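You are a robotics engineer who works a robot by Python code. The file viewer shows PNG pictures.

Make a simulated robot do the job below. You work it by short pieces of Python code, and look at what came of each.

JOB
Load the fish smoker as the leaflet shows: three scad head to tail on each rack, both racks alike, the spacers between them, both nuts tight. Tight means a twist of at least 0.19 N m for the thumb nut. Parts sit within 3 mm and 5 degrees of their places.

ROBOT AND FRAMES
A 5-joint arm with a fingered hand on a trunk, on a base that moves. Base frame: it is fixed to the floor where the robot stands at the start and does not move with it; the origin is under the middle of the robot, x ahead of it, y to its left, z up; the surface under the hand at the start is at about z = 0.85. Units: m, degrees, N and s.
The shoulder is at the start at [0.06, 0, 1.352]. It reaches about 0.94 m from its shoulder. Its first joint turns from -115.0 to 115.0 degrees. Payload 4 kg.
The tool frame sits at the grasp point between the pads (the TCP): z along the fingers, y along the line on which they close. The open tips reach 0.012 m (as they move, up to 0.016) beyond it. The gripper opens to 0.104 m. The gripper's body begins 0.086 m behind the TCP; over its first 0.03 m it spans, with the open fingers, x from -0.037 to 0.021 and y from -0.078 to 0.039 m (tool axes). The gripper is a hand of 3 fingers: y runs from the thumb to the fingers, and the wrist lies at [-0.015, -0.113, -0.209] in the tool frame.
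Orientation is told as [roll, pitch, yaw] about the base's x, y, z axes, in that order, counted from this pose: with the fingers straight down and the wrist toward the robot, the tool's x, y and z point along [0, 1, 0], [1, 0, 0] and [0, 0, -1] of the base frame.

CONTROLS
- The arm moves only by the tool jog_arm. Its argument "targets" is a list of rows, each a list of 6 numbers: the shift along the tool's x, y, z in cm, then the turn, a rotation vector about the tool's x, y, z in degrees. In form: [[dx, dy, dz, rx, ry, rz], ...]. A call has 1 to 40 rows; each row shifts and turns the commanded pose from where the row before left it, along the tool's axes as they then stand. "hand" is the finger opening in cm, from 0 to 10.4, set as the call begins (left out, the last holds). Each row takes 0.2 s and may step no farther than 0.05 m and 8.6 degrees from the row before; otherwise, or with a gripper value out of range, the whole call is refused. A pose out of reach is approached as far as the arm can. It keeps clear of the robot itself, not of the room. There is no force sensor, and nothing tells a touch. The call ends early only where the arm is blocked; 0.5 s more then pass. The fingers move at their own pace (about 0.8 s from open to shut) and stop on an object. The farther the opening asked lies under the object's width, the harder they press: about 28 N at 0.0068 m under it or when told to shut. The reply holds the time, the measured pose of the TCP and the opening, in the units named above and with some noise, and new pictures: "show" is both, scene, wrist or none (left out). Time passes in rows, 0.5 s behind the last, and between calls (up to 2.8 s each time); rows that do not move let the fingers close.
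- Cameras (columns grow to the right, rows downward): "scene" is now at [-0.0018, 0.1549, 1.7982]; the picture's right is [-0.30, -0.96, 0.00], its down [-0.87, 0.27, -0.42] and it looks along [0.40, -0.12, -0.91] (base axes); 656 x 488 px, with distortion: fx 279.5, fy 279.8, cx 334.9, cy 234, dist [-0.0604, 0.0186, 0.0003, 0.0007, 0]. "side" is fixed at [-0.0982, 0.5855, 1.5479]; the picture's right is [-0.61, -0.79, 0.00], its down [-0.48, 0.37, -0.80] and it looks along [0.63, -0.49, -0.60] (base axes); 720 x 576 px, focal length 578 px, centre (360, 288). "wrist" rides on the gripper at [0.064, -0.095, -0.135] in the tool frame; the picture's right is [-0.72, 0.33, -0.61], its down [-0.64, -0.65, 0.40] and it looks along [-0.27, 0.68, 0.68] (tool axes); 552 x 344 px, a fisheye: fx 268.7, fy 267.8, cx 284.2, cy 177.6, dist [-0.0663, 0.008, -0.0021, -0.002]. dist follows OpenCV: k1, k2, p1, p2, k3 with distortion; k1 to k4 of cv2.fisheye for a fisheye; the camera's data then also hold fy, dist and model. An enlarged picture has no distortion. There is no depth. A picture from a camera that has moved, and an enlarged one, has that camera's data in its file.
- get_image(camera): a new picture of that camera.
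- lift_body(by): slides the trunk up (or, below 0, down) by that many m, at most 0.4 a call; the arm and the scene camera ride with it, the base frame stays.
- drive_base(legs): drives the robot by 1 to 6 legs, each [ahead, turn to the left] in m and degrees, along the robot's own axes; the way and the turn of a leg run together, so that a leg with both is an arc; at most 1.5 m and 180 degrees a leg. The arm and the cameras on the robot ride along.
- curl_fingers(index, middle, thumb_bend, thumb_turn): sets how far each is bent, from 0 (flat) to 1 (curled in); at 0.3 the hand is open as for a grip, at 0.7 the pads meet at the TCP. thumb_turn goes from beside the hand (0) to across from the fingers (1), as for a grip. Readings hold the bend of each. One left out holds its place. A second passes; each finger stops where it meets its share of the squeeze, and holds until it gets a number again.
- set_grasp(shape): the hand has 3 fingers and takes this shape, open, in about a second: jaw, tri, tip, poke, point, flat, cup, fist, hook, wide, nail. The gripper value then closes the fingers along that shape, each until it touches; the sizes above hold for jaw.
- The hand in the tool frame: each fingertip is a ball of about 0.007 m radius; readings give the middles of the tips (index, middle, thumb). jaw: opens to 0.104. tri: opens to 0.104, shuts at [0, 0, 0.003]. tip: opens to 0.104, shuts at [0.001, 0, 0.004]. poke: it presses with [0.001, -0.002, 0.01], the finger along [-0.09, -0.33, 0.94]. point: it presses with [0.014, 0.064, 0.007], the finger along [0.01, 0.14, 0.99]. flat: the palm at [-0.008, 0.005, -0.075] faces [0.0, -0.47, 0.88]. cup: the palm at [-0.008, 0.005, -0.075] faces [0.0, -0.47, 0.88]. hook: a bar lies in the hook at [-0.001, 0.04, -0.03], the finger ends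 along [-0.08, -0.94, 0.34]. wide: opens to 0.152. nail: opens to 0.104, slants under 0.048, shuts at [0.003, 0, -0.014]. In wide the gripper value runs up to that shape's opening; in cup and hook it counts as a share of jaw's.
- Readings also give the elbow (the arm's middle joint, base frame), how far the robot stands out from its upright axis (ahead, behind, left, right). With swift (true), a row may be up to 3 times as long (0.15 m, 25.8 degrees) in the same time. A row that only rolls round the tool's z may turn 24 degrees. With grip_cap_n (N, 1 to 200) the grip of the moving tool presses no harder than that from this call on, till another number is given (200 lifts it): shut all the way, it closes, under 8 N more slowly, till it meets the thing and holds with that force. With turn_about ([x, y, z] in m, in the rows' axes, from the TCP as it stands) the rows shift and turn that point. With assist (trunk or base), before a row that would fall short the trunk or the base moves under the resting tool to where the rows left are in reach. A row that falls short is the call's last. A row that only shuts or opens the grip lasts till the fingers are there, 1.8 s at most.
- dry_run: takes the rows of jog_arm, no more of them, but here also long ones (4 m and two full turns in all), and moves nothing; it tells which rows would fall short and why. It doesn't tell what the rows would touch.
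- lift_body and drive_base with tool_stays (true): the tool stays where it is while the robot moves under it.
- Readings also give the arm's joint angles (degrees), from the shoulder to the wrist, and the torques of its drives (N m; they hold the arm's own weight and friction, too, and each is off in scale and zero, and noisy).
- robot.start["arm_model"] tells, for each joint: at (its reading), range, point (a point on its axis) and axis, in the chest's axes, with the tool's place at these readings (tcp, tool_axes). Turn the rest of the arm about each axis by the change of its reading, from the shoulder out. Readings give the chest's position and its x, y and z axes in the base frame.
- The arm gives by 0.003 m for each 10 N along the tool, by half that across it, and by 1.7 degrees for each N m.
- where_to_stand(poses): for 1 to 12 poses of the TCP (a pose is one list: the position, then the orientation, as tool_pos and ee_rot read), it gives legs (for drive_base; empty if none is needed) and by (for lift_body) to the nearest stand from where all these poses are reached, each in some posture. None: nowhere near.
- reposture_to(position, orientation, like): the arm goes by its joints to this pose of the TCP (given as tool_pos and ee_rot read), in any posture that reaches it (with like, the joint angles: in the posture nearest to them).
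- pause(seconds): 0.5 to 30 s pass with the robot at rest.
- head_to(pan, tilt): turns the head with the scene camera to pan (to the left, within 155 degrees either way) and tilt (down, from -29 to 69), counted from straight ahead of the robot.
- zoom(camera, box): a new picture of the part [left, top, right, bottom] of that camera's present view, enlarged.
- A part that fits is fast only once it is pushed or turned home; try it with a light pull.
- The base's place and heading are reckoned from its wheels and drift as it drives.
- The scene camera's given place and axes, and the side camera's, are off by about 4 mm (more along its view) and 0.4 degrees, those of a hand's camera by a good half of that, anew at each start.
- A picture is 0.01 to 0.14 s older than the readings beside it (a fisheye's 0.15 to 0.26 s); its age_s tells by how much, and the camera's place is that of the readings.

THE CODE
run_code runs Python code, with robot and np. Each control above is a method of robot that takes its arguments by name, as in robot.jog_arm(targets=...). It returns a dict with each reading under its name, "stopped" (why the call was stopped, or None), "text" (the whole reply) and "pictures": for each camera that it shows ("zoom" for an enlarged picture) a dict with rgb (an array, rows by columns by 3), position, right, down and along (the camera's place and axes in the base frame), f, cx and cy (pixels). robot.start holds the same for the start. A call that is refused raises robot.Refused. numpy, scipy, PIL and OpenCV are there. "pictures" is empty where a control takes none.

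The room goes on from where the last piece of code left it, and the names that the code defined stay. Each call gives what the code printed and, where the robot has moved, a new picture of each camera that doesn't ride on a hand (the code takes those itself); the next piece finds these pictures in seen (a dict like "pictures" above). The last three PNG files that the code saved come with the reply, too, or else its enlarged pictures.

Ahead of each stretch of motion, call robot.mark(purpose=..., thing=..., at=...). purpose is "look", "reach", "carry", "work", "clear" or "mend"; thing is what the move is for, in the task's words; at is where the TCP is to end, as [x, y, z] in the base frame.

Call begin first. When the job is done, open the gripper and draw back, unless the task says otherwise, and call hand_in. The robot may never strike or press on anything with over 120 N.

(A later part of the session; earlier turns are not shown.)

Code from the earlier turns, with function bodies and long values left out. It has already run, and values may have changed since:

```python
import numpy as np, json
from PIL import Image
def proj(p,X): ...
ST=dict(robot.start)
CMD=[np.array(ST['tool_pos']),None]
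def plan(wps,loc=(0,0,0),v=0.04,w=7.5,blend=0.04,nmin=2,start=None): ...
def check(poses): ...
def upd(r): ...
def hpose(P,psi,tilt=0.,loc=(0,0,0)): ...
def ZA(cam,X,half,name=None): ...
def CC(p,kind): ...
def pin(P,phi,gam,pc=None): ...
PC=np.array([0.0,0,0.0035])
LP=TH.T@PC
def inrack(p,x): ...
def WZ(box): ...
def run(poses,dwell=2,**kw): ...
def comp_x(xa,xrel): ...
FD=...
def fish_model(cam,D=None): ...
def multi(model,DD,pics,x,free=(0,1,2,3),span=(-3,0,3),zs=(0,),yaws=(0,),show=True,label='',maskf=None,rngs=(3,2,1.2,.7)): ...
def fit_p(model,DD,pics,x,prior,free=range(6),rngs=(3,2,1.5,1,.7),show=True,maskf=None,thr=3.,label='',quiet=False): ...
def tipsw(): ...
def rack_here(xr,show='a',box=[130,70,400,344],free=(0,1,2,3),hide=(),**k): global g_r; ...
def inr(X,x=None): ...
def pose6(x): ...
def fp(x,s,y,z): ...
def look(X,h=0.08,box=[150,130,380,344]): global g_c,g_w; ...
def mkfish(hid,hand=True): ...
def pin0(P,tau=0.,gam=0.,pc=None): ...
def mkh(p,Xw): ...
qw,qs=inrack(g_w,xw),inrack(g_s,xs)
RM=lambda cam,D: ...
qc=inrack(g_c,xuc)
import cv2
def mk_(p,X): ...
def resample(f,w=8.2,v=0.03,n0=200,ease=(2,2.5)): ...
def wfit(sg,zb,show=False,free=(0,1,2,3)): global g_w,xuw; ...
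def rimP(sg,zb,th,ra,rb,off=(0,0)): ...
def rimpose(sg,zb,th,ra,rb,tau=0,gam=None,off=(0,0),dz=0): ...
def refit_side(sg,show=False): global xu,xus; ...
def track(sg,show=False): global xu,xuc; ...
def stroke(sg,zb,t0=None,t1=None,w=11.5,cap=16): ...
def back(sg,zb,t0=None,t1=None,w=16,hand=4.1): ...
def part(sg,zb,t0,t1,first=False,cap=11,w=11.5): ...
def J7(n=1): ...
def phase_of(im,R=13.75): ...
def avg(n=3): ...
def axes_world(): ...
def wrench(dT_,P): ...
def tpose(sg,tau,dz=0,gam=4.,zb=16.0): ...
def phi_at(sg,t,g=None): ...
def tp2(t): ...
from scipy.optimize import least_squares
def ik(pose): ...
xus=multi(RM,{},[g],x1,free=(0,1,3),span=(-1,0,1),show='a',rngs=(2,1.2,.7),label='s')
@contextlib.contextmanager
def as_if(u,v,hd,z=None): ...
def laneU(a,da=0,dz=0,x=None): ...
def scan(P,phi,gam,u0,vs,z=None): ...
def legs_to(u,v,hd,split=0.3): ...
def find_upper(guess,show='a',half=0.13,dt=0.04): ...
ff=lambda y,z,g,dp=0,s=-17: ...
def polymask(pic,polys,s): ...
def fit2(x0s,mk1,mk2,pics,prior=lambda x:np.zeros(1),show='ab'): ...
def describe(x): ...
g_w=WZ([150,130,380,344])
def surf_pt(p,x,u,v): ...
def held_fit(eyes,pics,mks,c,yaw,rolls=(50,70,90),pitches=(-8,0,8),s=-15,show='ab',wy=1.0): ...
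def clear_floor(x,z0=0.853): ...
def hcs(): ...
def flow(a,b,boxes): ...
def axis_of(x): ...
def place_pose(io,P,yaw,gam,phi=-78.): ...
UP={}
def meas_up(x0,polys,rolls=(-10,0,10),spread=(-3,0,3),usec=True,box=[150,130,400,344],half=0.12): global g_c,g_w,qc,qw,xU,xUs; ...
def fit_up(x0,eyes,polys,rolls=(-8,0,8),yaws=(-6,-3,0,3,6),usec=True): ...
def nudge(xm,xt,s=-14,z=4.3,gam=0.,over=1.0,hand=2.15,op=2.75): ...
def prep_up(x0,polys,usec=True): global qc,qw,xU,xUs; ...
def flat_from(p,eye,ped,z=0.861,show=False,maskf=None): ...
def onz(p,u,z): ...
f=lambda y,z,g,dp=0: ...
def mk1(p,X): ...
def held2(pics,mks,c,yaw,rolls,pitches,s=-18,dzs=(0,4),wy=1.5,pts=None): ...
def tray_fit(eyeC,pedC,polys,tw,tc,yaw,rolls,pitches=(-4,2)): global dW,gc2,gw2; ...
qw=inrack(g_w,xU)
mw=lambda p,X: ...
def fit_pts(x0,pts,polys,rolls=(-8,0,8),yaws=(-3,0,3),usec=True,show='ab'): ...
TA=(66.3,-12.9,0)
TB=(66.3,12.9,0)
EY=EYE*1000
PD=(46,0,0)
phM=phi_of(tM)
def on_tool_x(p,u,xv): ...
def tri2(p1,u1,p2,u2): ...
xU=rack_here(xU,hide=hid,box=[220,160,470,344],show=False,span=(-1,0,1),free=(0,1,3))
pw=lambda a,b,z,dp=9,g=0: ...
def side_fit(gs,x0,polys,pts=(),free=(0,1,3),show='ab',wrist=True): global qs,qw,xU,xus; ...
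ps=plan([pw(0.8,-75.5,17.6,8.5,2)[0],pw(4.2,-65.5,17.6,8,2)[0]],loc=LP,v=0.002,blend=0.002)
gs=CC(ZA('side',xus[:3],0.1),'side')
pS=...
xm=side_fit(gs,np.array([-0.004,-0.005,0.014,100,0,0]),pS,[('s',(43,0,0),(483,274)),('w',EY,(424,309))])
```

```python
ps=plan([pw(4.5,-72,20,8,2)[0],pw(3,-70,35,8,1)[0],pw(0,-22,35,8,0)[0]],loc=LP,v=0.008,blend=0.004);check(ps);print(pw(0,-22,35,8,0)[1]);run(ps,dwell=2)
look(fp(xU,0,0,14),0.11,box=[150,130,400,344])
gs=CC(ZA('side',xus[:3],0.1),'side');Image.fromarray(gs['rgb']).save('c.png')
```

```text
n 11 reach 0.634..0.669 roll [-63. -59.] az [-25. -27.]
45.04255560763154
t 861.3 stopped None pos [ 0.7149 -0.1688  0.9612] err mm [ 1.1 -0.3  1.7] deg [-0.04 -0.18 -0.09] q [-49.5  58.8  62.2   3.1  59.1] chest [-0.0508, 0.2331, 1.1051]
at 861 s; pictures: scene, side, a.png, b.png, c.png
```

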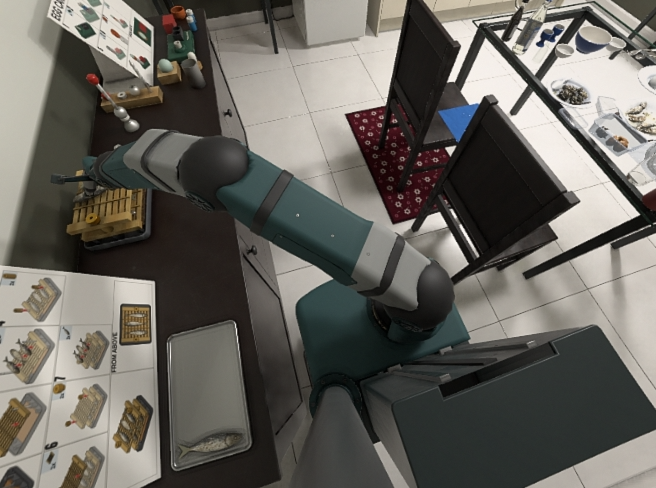

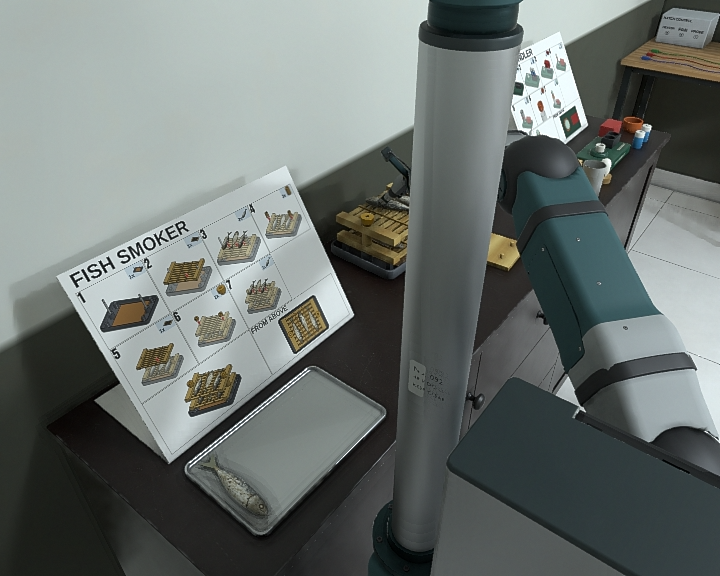

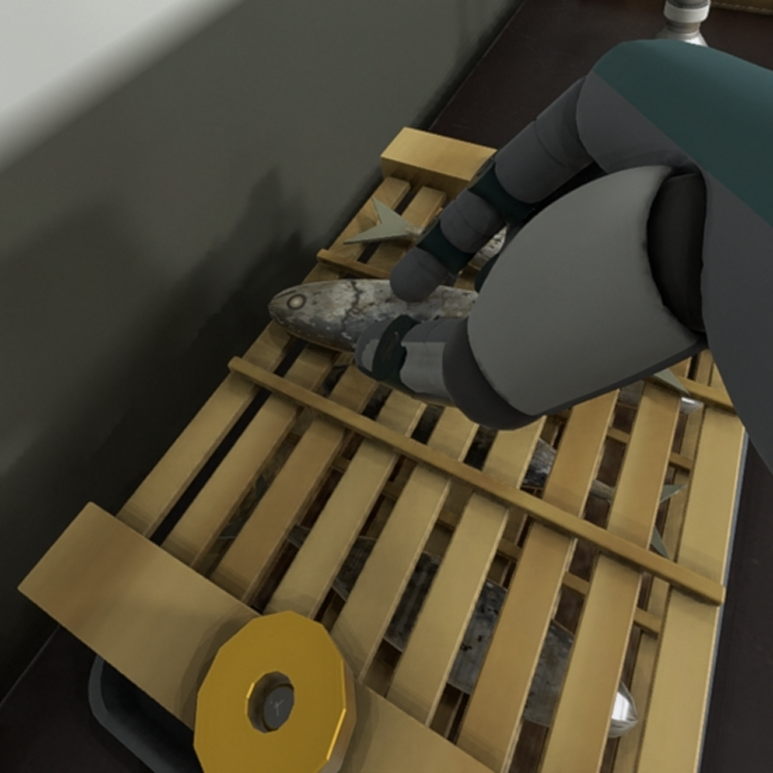

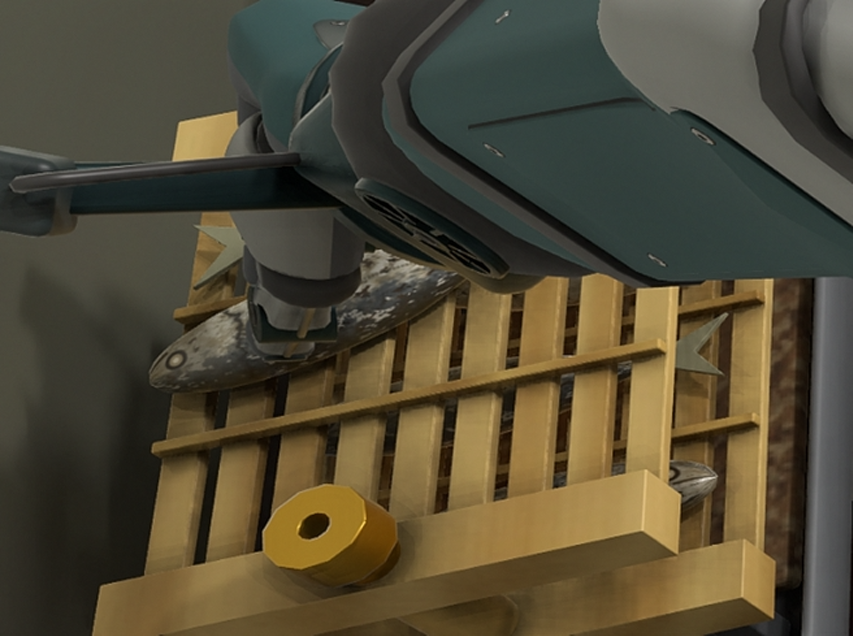

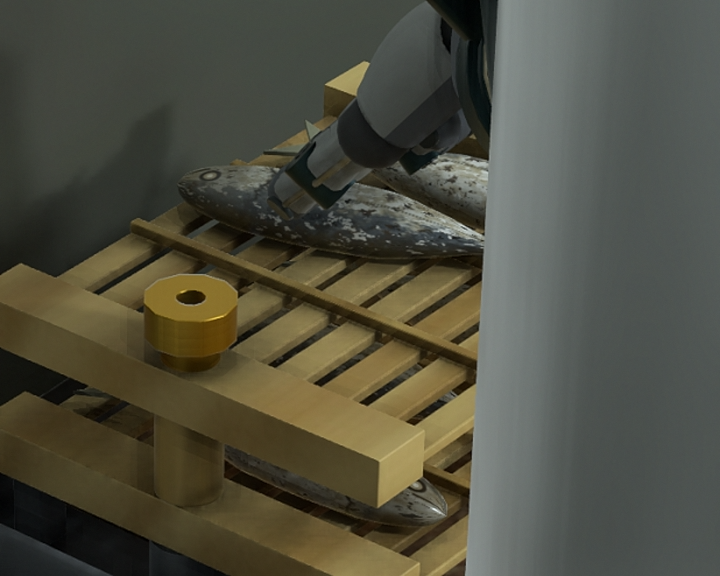

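```python
polys=[[[0,145],[225,150],[228,0],[853,0],[853,282],[520,290],[470,285],[365,250],[360,290],[338,310],[335,365],[248,365],[245,270],[232,215],[0,240]]]
UP.pop(0);xg0=np.array([-0.012,-0.008,0.014,103,0,0]);prep_up(xg0,polys)
xm=fit_pts(xg0,[('w',EY,(296,301)),('w',TA,(691,395)),('c',EY,(175,360))],polys,yaws=(-3,0,3),rolls=(-4,4));UP[0]=xm
print(inr(tipsw(),xU),[np.round(1000*fp(xm,*X),1) for X in((-66,0,0),(-15,0,0),TA,TB)])
for X,u in((TA,(373,196)),(TB,(343,243))): print(np.round(1000*onz(qw,np.array(u)/1.4,0.014),1),np.round(1000*fp(UP[-50],*X),1))
```

```text
rack 1183 [   0.694    -0.1727    0.9224 -258.5492    0.       -0.    ] n [122] med 0.11 score 85 {}
scene rack 1141 [   0.6966   -0.171     0.9253 -258.8431    0.       -0.    ] n [147] med 0.20 score 86 {}
36 [-14.2  -9.   14.4] [107.2   7.9   2.3]
33 [-13.7  -9.6  14.1] [106.3   1.4   0.8]
33 [-13.3  -9.4  14.1] [106.6  -1.2   1.2]
fish [ -0.0142  -0.0091   0.0144 107.1868   7.7492   2.2166] n [30, 42] med 0.21 score 35
a,b,z [-14.2  -9.1  14.4] yaw,roll,pitch [107.2   7.7   2.2]
[[-10.4 -24.7  35.5]
 [ -1.8  19.1  64. ]
 [ 14.  -20.5  34.9]] [array([  5.5, -72. ,  16.9]), array([ -9.7, -23.4,  15. ]), array([-21.7,  57.9,  10.1]), array([-46.1,  50.4,  13.6])]
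[-55.2 -67.   14. ] [-65.6 -66.1  14.3]
[-29.2 -64.4  14. ] [-39.8 -67.1  13.4]
at 861 s; pictures: a.png, b.png
```

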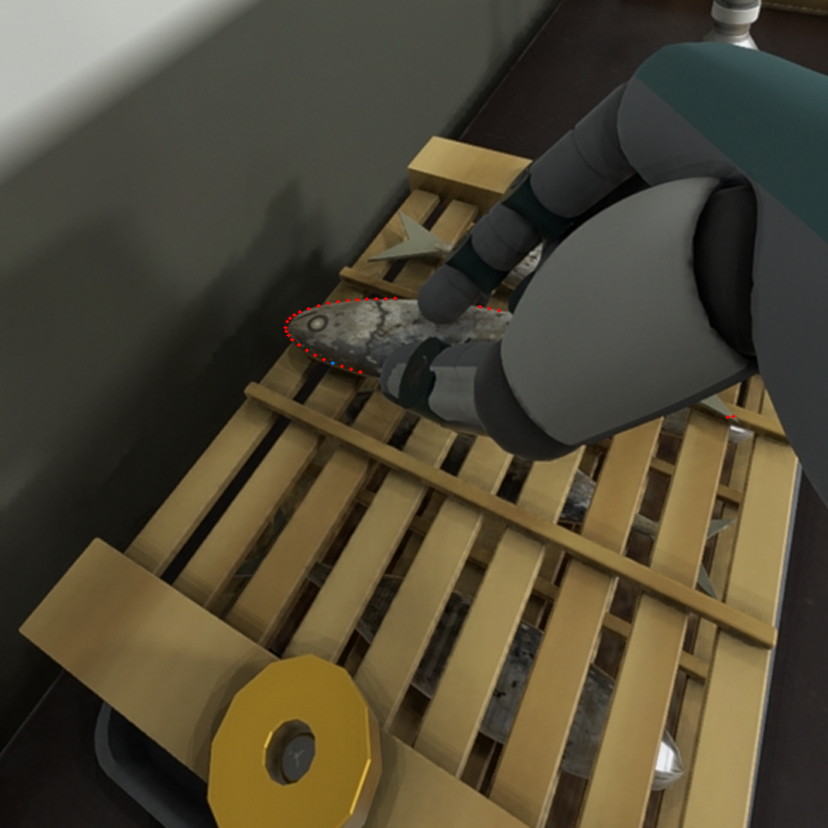

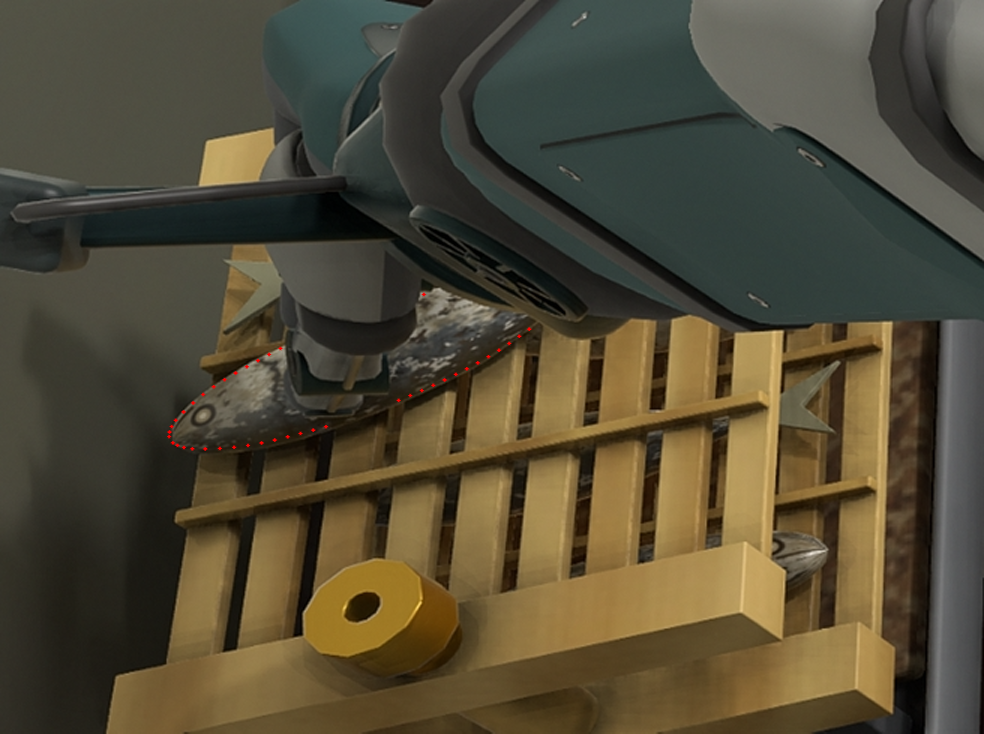

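```python
xm=np.array([-0.014,-0.0092,0.014,107,0,0]);UP[0]=xm
UP[-50]=np.array([-0.0485,0.0,0.014,-84.5,0,0])
def tipw(k,a,b,z,dp=9,g=0,tip=None):
    T=fp(xU,a,b,z);tip=np.array(ST['fingertips'][k] if tip is None else tip);P=T.copy()
    for i in range(4):
        wp,tau,inf=pin(P,phM+dp,g);p,R=hpose(*wp,LP);P=P+T-(p+R@tip)
    return wp,round(tau,1),round(float(inf['reach']),3)
robot.mark(purpose='mend',thing='scad in the middle lane of the upper rack',at=[float(a) for a in fp(xU,15,-10,22)])
w=tipw(0,-33.2,-21.3,30,10,3,tip=[0,0.0395,0.0035]);print(w[1:])
run(plan([w[0]],loc=LP,v=0.005),dwell=0,hand=6.5);print(ST['fingertips'],inr(tipsw(),xU))
ps=plan([tipw(0,-33.2,-21.3,19.8,10,3)[0]],loc=LP,v=0.004);ps+=plan([tipw(0,-24.5,-16,19.8,10,3)[0]],loc=LP,v=0.0015,start=ps[-1]);run(ps,dwell=2);print(inr(tipsw(),xU),ST['joint torques'])
look(fp(xU,0,0,14),0.11,box=[150,130,400,344])
```

```text
(38.4, 0.643)
t 862.5 stopped None pos [ 0.705  -0.1653  0.9585] err mm [ 0.  -0.1  1.3] deg [-0.07 -0.09 -0.1 ] q [-49.4  58.9  58.4  13.6  55.3] chest [-0.0509, 0.2331, 1.1051]
[[0.0004, 0.039, 0.0038], [-0.0087, -0.0037, -0.0468], [0.0, -0.0413, 0.0026]] [[-32.6 -21.7  30. ]
 [  0.8  23.5  66.2]
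 [ 46.1  -6.5  34.9]]
t 865.8 stopped None pos [ 0.6981 -0.1591  0.9483] err mm [ 0.3 -0.7  1.3] deg [-0.12  0.03  0.01] q [-49.6  57.8  62.3  10.7  55.5] chest [-0.0508, 0.2331, 1.1051]
[[-25.2 -15.7  19.8]
 [  8.9  29.4  55.7]
 [ 54.2  -0.8  24.7]] [0.8, -23.05, -0.14, -9.22, 0.2, -0.92, -0.08]
at 866 s; pictures: scene, side, a.png, b.png
```

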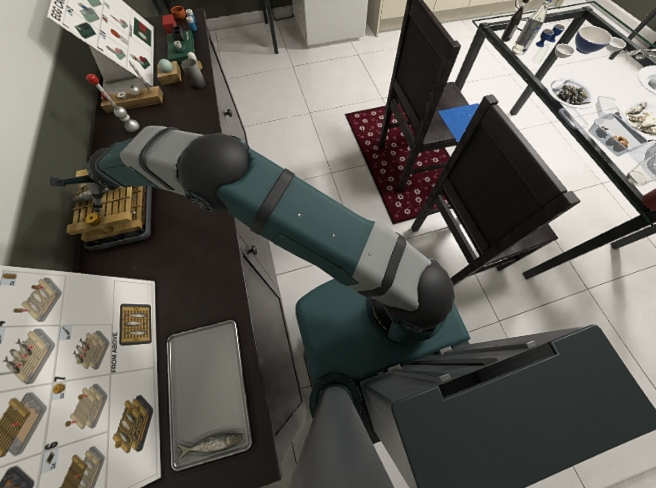

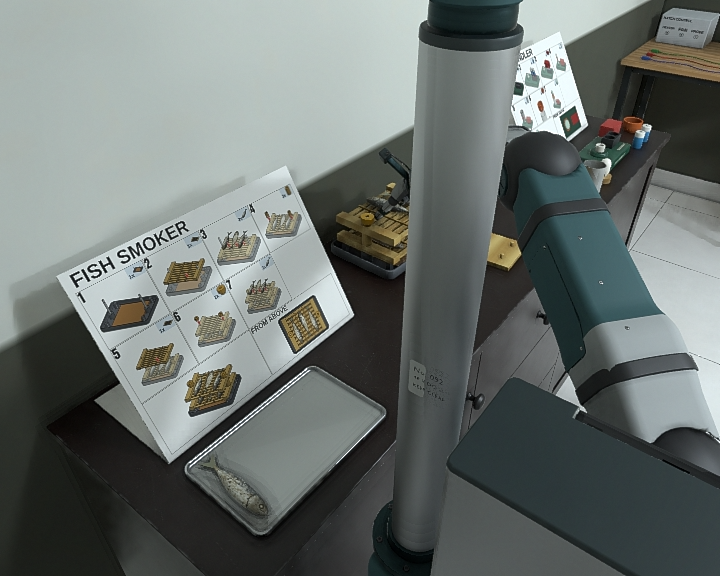

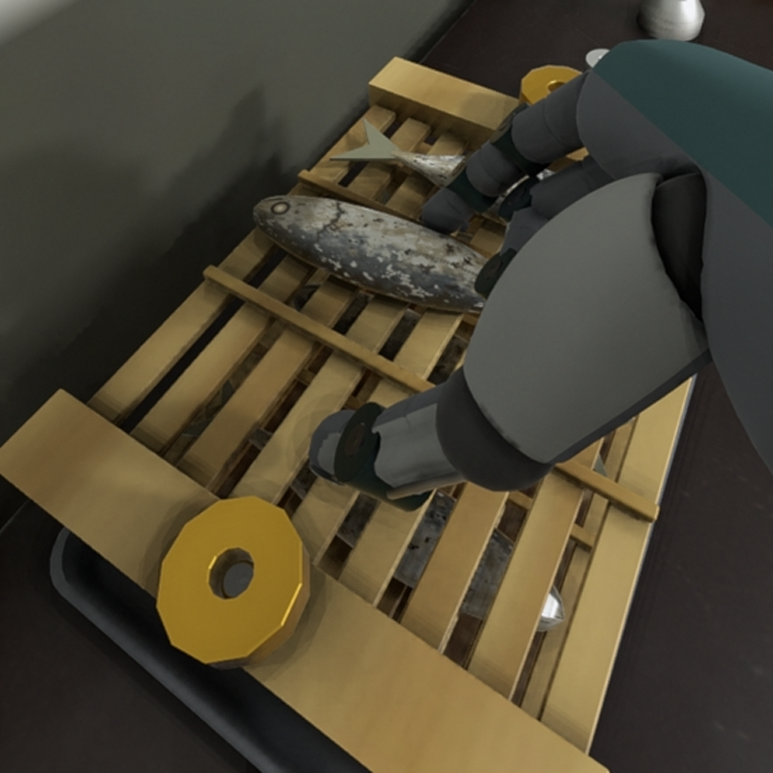

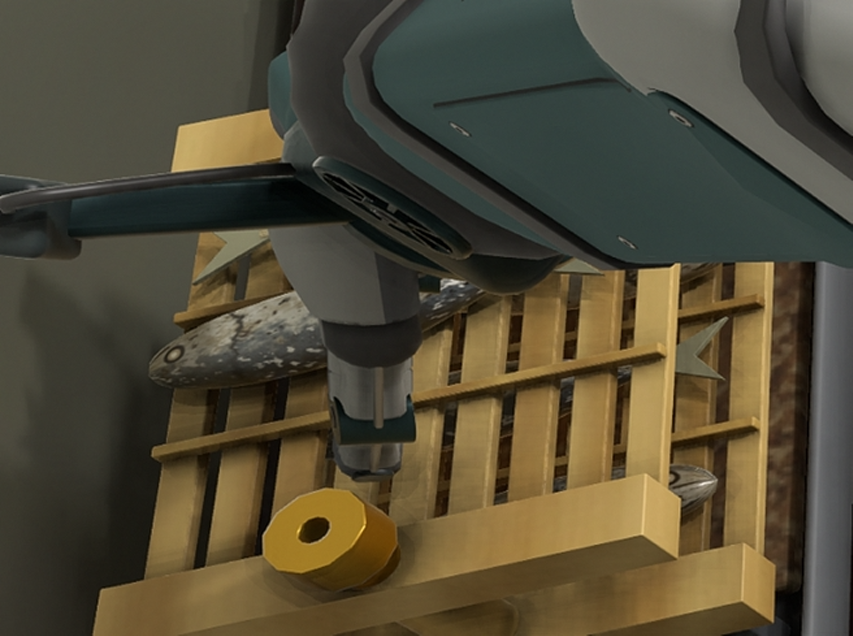

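```python
polys=[[[0,170],[265,160],[268,0],[853,0],[853,266],[570,266],[520,296],[475,285],[440,280],[420,300],[420,445],[400,485],[335,485],[320,330],[270,240],[0,262]]]
UP.pop(0);xg0=np.array([-0.006,-0.008,0.014,96,0,0]);prep_up(xg0,polys)
xm=fit_pts(xg0,[('w',EY,(280,207)),('c',TA,(603,272)),('c',EY,(174,353))],polys,yaws=(-3,0,3),rolls=(-4,4));UP[0]=xm
print(inr(tipsw(),xU),[np.round(1000*fp(xm,*X),1) for X in((-66,0,0),(-15,0,0),TA,TB)]);t_,R_=pose6(xm);print((inr(tipsw(),xU)[[0]]-t_*1000)@R_)
for X,u in((TA,(363,119)),(TB,(329,159)),(PD,(402,155))): print(np.round(1000*onz(qw,np.array(u)/1.4,0.014),1),np.round(1000*fp(UP[-50],*X),1))
```

```text
rack 1312 [   0.6945   -0.172     0.9227 -258.734     0.       -0.    ] n [127] med 0.12 score 86 {}
scene rack 1053 [   0.6971   -0.1709    0.9253 -258.6769    0.       -0.    ] n [143] med 0.21 score 77 {}
49 [-9.  -8.5 14.2] [96.9 -2.3  0.3]
49 [-9.1 -8.5 14.2] [96.8 -2.6  0.4]
49 [-9.3 -8.6 14.2] [96.8 -2.1  0.4]
fish [-0.0091 -0.0085  0.0142 96.8366 -2.8825  0.3295] n [51, 48] med 0.21 score 51
a,b,z [-9.1 -8.5 14.2] yaw,roll,pitch [96.8 -2.9  0.3]
[[-25.7 -15.2  19.5]
 [  8.2  30.   55.5]
 [ 53.6  -0.1  24.4]] [array([ -1.2, -74. ,  14.5]), array([ -7.3, -23.4,  14.3]), array([-4.1, 58.9, 14.4]), array([-29.7,  55.8,  13.1])]
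[[-4.707  17.0344  6.1675]]
[-57.8 -66.6  14. ] [-55.  -67.2  14. ]
[-32.7 -65.2  14. ] [-29.3 -64.8  14. ]
[-47.9 -42.8  14. ] [-44.1 -45.8  14. ]
at 866 s; pictures: a.png, b.png
```

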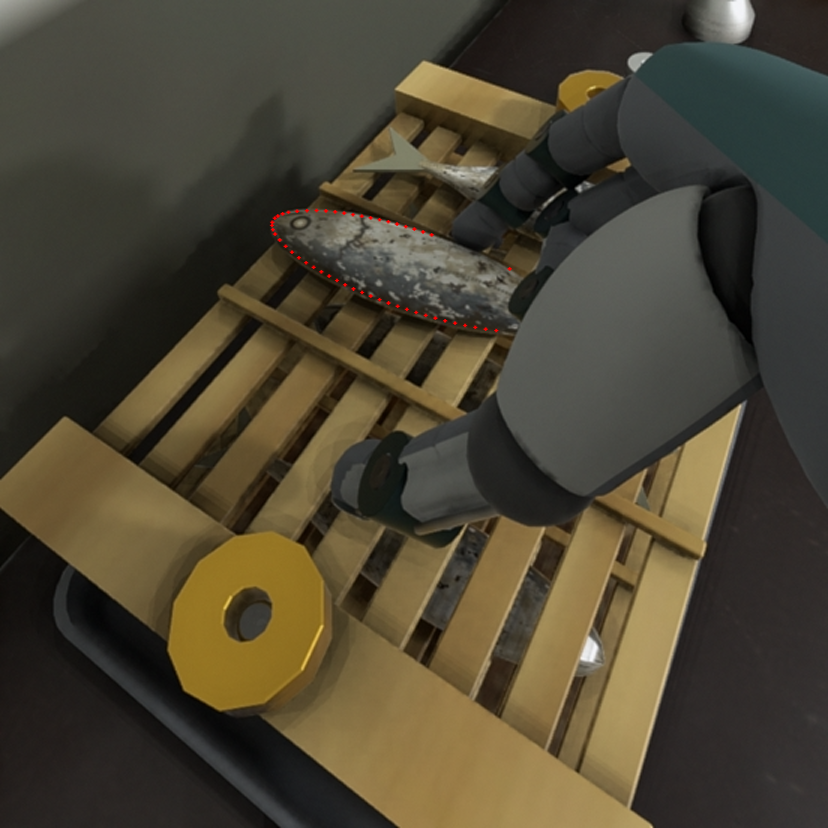

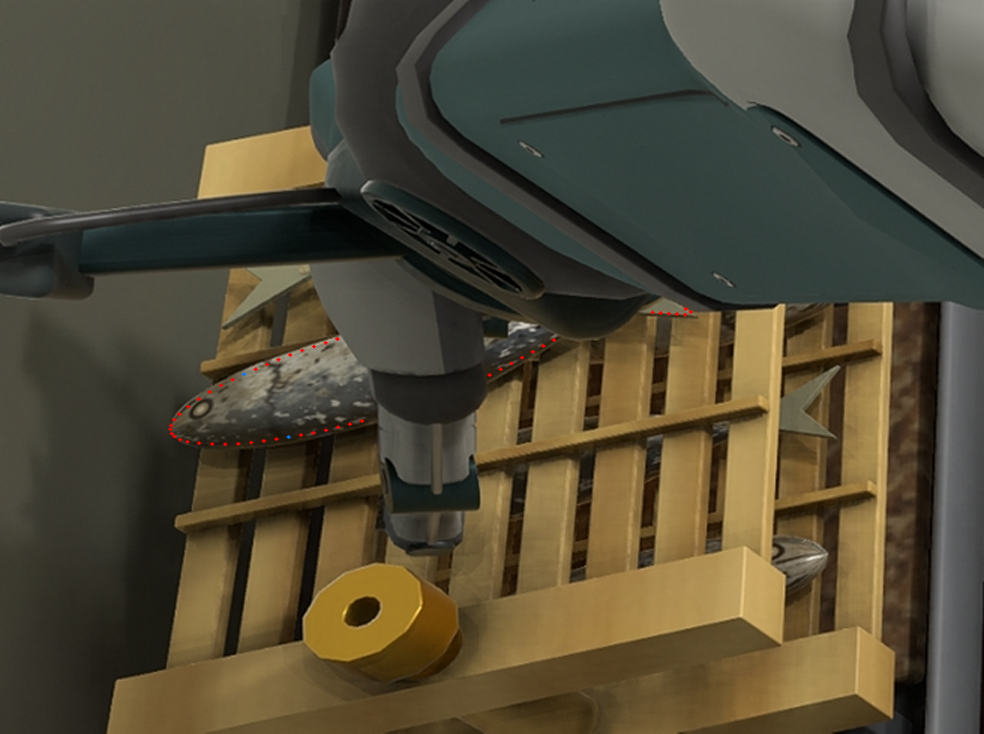

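```python
ps=plan([tipw(0,-28,-17,19.8,10,3)[0],tipw(0,-28,-26.3,19.8,10,3)[0]],loc=LP,v=0.004,blend=0.002);ps+=plan([tipw(0,-18.6,-24.6,19.8,10,3)[0]],loc=LP,v=0.0015,start=ps[-1]);run(ps,dwell=2);print(inr(tipsw(),xU),ST['joint torques'])
look(fp(xU,0,0,14),0.11,box=[150,130,400,344])
```

```text
t 869.1 stopped None pos [ 0.7052 -0.1503  0.9491] err mm [-0.4 -0.7  1.9] deg [-0.25 -0.18  0.1 ] q [-50.4  58.2  62.3   9.2  56.8] chest [-0.0508, 0.2331, 1.1051]
[[-18.6 -24.6  19.8]
 [ 15.2  21.4  54.8]
 [ 60.7  -9.5  24.7]] [0.69, -22.77, 0.05, -8.93, 0.17, -0.97, -0.11]
at 869 s; pictures: scene, side, a.png, b.png
```

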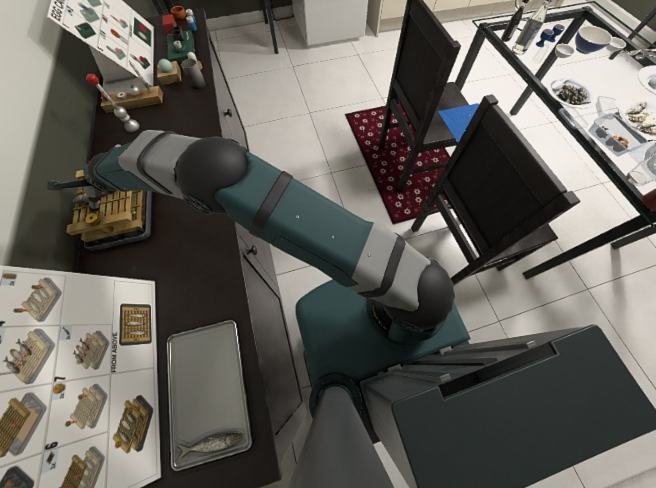

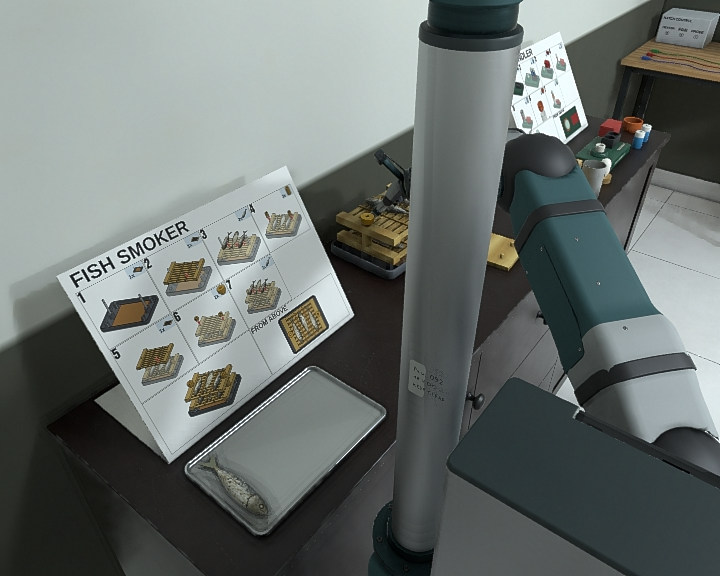

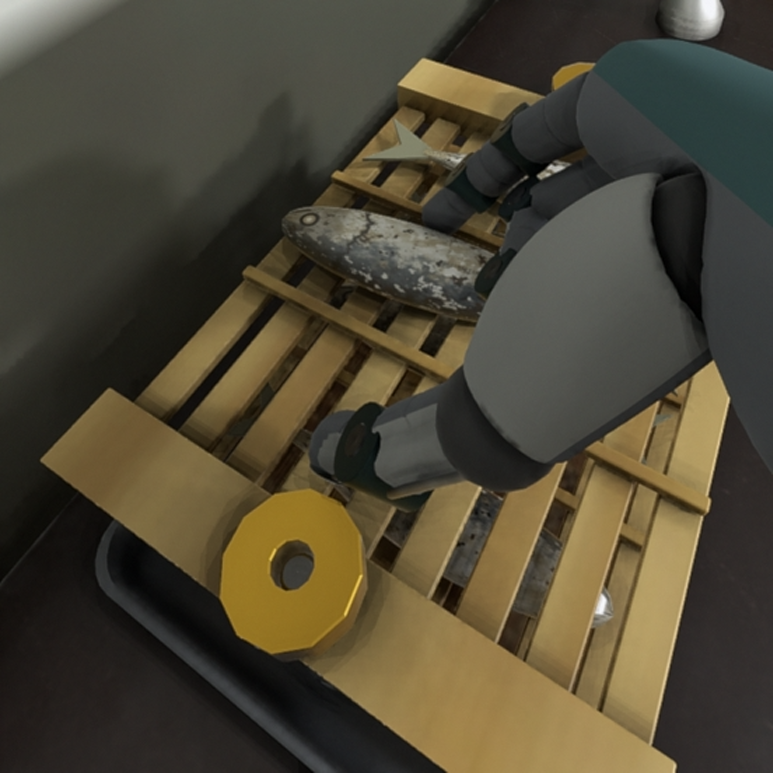

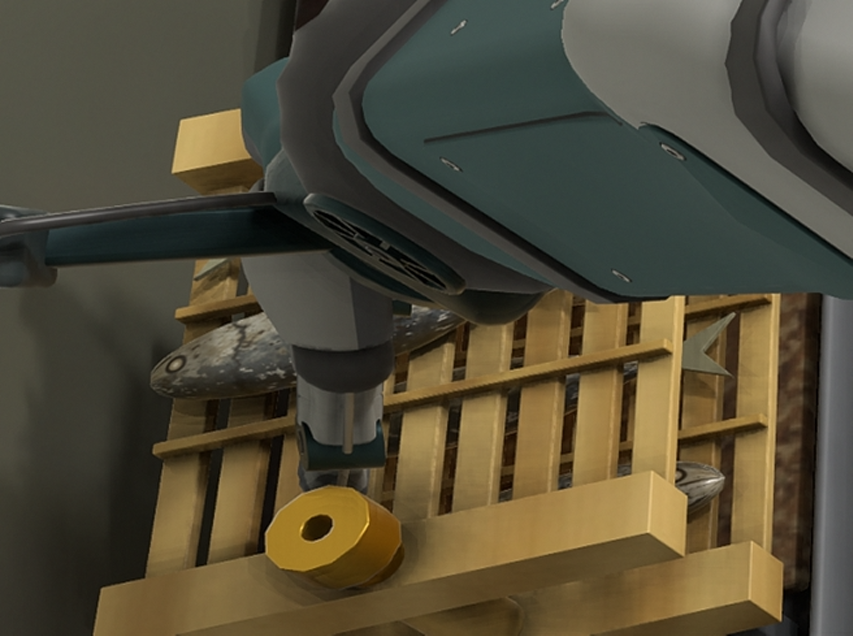

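```python
def fit3(x0,pts,polysC,gs,polysS,show='abc',sp=(-1,0,1)):
    """wrist + head + side pictures, each in the rack's frame"""
    global xus,qs
    prep_up(x0,polysC,usec=polysC is not None);pics=[qw];MK=[];t,R=pose6(xU);MK.append(lambda p,X:mkh(g_w,X@R.T+t))
    if polysC is not None: pics.append(qc);MK.append(polymask(qc,polysC,1.3))
    if gs is not None:
        m1=polymask(gs,polysS,1.0);m2=mkfish([comp_x(xus,h) for h in [x0]+list(UP.values())],hand=False)
        xus=multi(RM,{},[gs],xus,free=(0,1,3),span=(-1,0,1),maskf=lambda p,X:m1(p,X)&m2(p,X),show=False,rngs=(2,1.2,.7),label='side rack');qs=inrack(gs,xus);pics.append(qs);MK.append(polymask(qs,polysS,1.0))
    mf=lambda p,X:MK[[i for i,q in enumerate(pics) if q is p][0]](p,X)
    def prior(x):
        r=np.radians(x[4]);tt,RR=pose6(x);e=[]
        for k,Xm,u in pts:
            p,s_={'w':(qw,1.4),'c':(qc,1.3),'s':(qs,1.)}[k];e+=list((proj(p,(tt+RR@np.array(Xm)/1e3)[None])[0]-np.array(u)/s_)*np.linalg.norm(tt-p['position'])*1000/p['f']/1.0)
        return np.r_[e,(x[2]*1000-6-np.hypot(13.4*np.sin(r),8*np.cos(r)))/0.7,x[5]/2,x[4]/8]
    xa=least_squares(lambda y:np.r_[prior(y),(y[:2]-x0[:2])*100,(y[3]-x0[3])/10],np.array(x0,float),x_scale=[1e-3]*3+[1]*3).x;res=[]
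    for dy in(-2,0,2):
        for da in sp:
            try: res.append(fit_p(fish_model,FD,pics,xa+np.r_[da/1e3,0,0,dy,0,0],prior,maskf=mf,show=False,quiet=True,rngs=(2,1.2,.7)))
            except Exception as e: pass
    res.sort(key=lambda a:-a[1])
    for x,s_ in res[:3]: print(round(s_),np.round(x[:3]*1000,1),np.round(x[3:],1))
    return fit_p(fish_model,FD,pics,res[0][0],prior,maskf=mf,rngs=(.7,),show=show,label='fish')[0]
polys=[[[0,200],[240,190],[243,0],[853,0],[853,298],[560,300],[500,326],[460,312],[410,300],[393,320],[386,470],[368,490],[298,490],[290,350],[243,262],[0,290]]]
UP.pop(0);xg0=np.array([-0.002,-0.008,0.014,94,0,0])
xm=fit3(xg0,[('w',EY,(310,219)),('c',EY,(176,364))],polys,None,None);UP[0]=xm
print(inr(tipsw(),xU),[np.round(1000*fp(xm,*X),1) for X in((-66,0,0),(-18,0,0),TA,TB)]);t_,R_=pose6(xm);print((inr(tipsw(),xU)[[0]]-t_*1000)@R_)
for X,u in((TA,(394,118)),(TB,(362,159)),(PD,(432,156))): print(np.round(1000*onz(qw,np.array(u)/1.4,0.014),1))
```

```text
rack 1259 [   0.6941   -0.1717    0.9228 -258.7299    0.       -0.    ] n [117] med 0.12 score 84 {}
scene rack 1054 [   0.6972   -0.171     0.9253 -258.6786    0.       -0.    ] n [140] med 0.21 score 77 {}
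49 [-1.5 -7.5 14.1] [93.7  3.1  0.2]
48 [-1.4 -7.4 14.2] [93.6  3.1  0.2]
48 [-1.6 -7.2 14.2] [94.4  3.6  0.7]
fish [-0.0015 -0.0074  0.0142 93.8528  3.2205  0.3334] n [45, 38] med 0.18 score 48
[[-18.9 -24.9  19.7]
 [ 14.9  21.   54.7]
 [ 60.4  -9.8  24.6]] [array([  2.9, -73.2,  14.5]), array([ -0.3, -25.4,  14.3]), array([ 6.9, 59.6, 13. ]), array([-18.8,  57.9,  14.5])]
[[-16.3279  18.8117   4.4021]]
[-58.6 -66.7  14. ]
[-32.9 -65.1  14. ]
[-46.7 -42.9  14. ]
at 869 s; pictures: a.png, b.png
```

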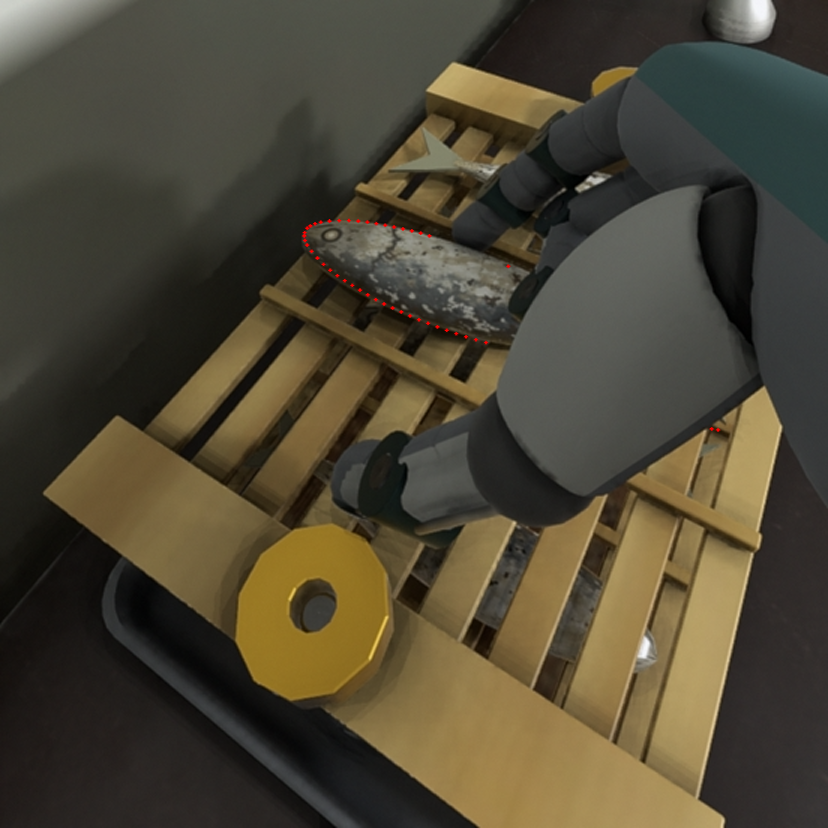

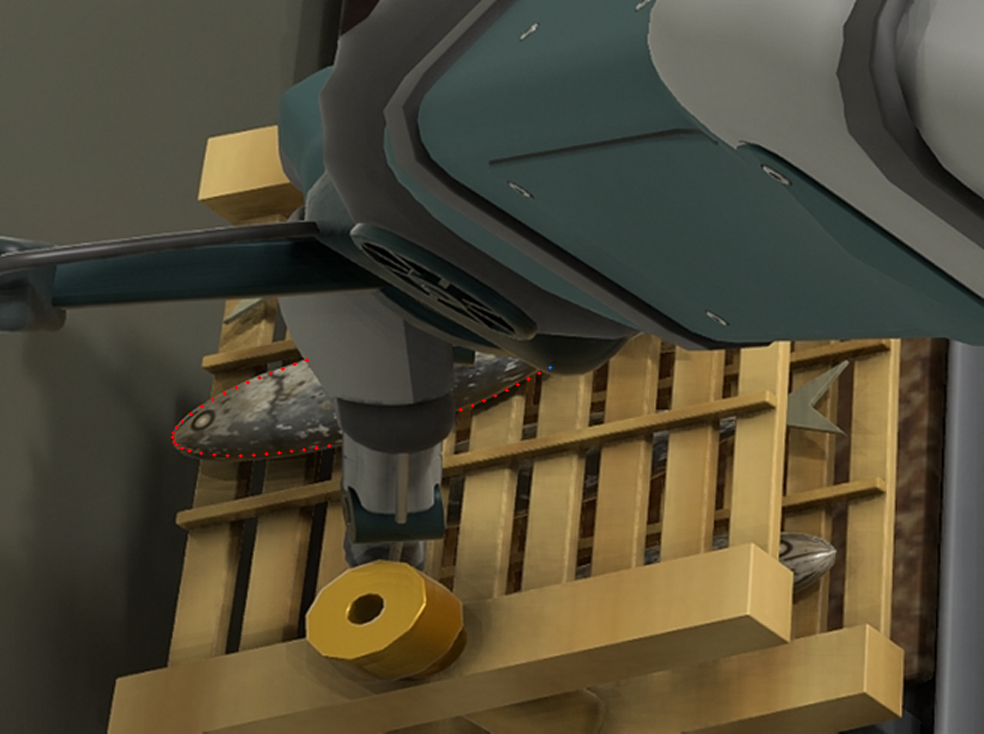

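```python
UP[-50]=np.array([-0.0494,0.0,0.014,-86.8,0,0])
def pokew(a,b,z,g=-23,tau=0.,tip=None):
    T=fp(xU,a,b,z);tip=np.array(ST['fingertips'][0] if tip is None else tip);P=T.copy()
    for i in range(4):
        wp,inf=pin0(P,tau,g);p,R=hpose(*wp,LP);P=P+T-(p+R@tip)
    return wp,round(float(inf['reach']),3),round(inf['phi'],1)
tp0=[0.0017,0.0003,0.0034]
wE=pokew(-34,-32,58,tip=tp0);print(wE[1:],pokew(3,-85,14.3,tip=tp0)[1:])
w0=tipw(0,-22,-25,40,10,3)[0]
ps=plan([w0,pin0(fp(xU,0,-25,68),18,-6)[0],wE[0]],loc=LP,v=0.015,w=7,blend=0.008);check(ps)
for p in ps: print(inr(p[0]+np.array(ST['fingertips']+[[0.064,-0.095,-0.135]])[[0,2,3]]@p[1].T,xU).tolist())
```

```text
(0.668, -27.0) (0.689, -23.0)
n 12 reach 0.634..0.677 roll [-57.   0.] az [-26. -27.]
[[-19.8, -24.9, 25.3], [59.6, -9.8, 30.2], [97.7, 37.3, 179.3]]
[[-21.7, -25.4, 36.6], [57.6, -9.7, 41.1], [96.3, 36.4, 190.4]]
[[-25.1, -29.5, 47.5], [53.0, -8.4, 48.6], [97.5, 31.3, 198.1]]
[[-27.7, -33.9, 54.5], [48.6, -7.0, 52.4], [99.2, 26.8, 201.4]]
[[-30.0, -38.3, 61.1], [43.8, -5.4, 56.5], [100.7, 23.2, 204.4]]
[[-32.1, -42.8, 67.4], [38.5, -3.9, 60.6], [102.1, 20.6, 206.5]]
[[-35.6, -47.1, 71.7], [31.1, -2.5, 61.6], [103.5, 21.3, 203.4]]
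[[-41.2, -50.6, 73.0], [21.3, -1.6, 57.4], [104.7, 25.9, 192.3]]
[[-47.0, -53.8, 73.3], [10.6, -1.1, 52.2], [105.1, 31.1, 178.5]]
[[-52.4, -56.7, 73.4], [-0.3, -0.7, 47.2], [104.5, 36.0, 163.7]]
[[-56.0, -58.6, 73.4], [-7.7, -0.7, 44.0], [103.5, 39.2, 153.4]]
[[-57.7, -59.4, 73.3], [-11.4, -0.6, 42.5], [102.8, 40.7, 148.2]]
at 869 s; pictures: none, as the robot has not moved
```

```python
robot.mark(purpose='mend',thing='scad in the right lane of the upper rack',at=[float(a) for a in fp(xU,-40,-30,15)])
run(ps,dwell=0)
r=robot.set_grasp(shape='poke');upd(r);print(ST['fingertips'],ST['bend'],inr(tipsw(),xU))
g_w=WZ([60,60,400,344]);Image.fromarray(cv2.resize(g_w['rgb'],None,fx=1.4,fy=1.4,interpolation=cv2.INTER_CUBIC)).save('a.png')
g_c=CC(ZA('scene',fp(xU,0,0,20),0.12),'scene');Image.fromarray(cv2.resize(g_c['rgb'],None,fx=1.3,fy=1.3,interpolation=cv2.INTER_CUBIC)).save('b.png')
gs=CC(ZA('side',xus[:3],0.1),'side');Image.fromarray(gs['rgb']).save('c.png')
```

```text
t 872.1 stopped None pos [ 0.7293 -0.1991  0.9854] err mm [-0.6  0.5  1.6] deg [-0.17 -0.14 -0.11] q [-49.6  63.9  46.3   9.6  -0.1] chest [-0.0508, 0.2331, 1.1051]
[[0.0015, 0.005, 0.0043], [-0.0089, -0.0048, -0.0437], [0.0125, 0.001, -0.0388]] [0.67, 0.91, 1.0, 0.92] [[-37.1 -35.5  59. ]
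 [-28.   -7.3  99.4]
 [-15.7 -26.3  97.1]]
at 874 s; pictures: scene, side, a.png, b.png, c.png
```

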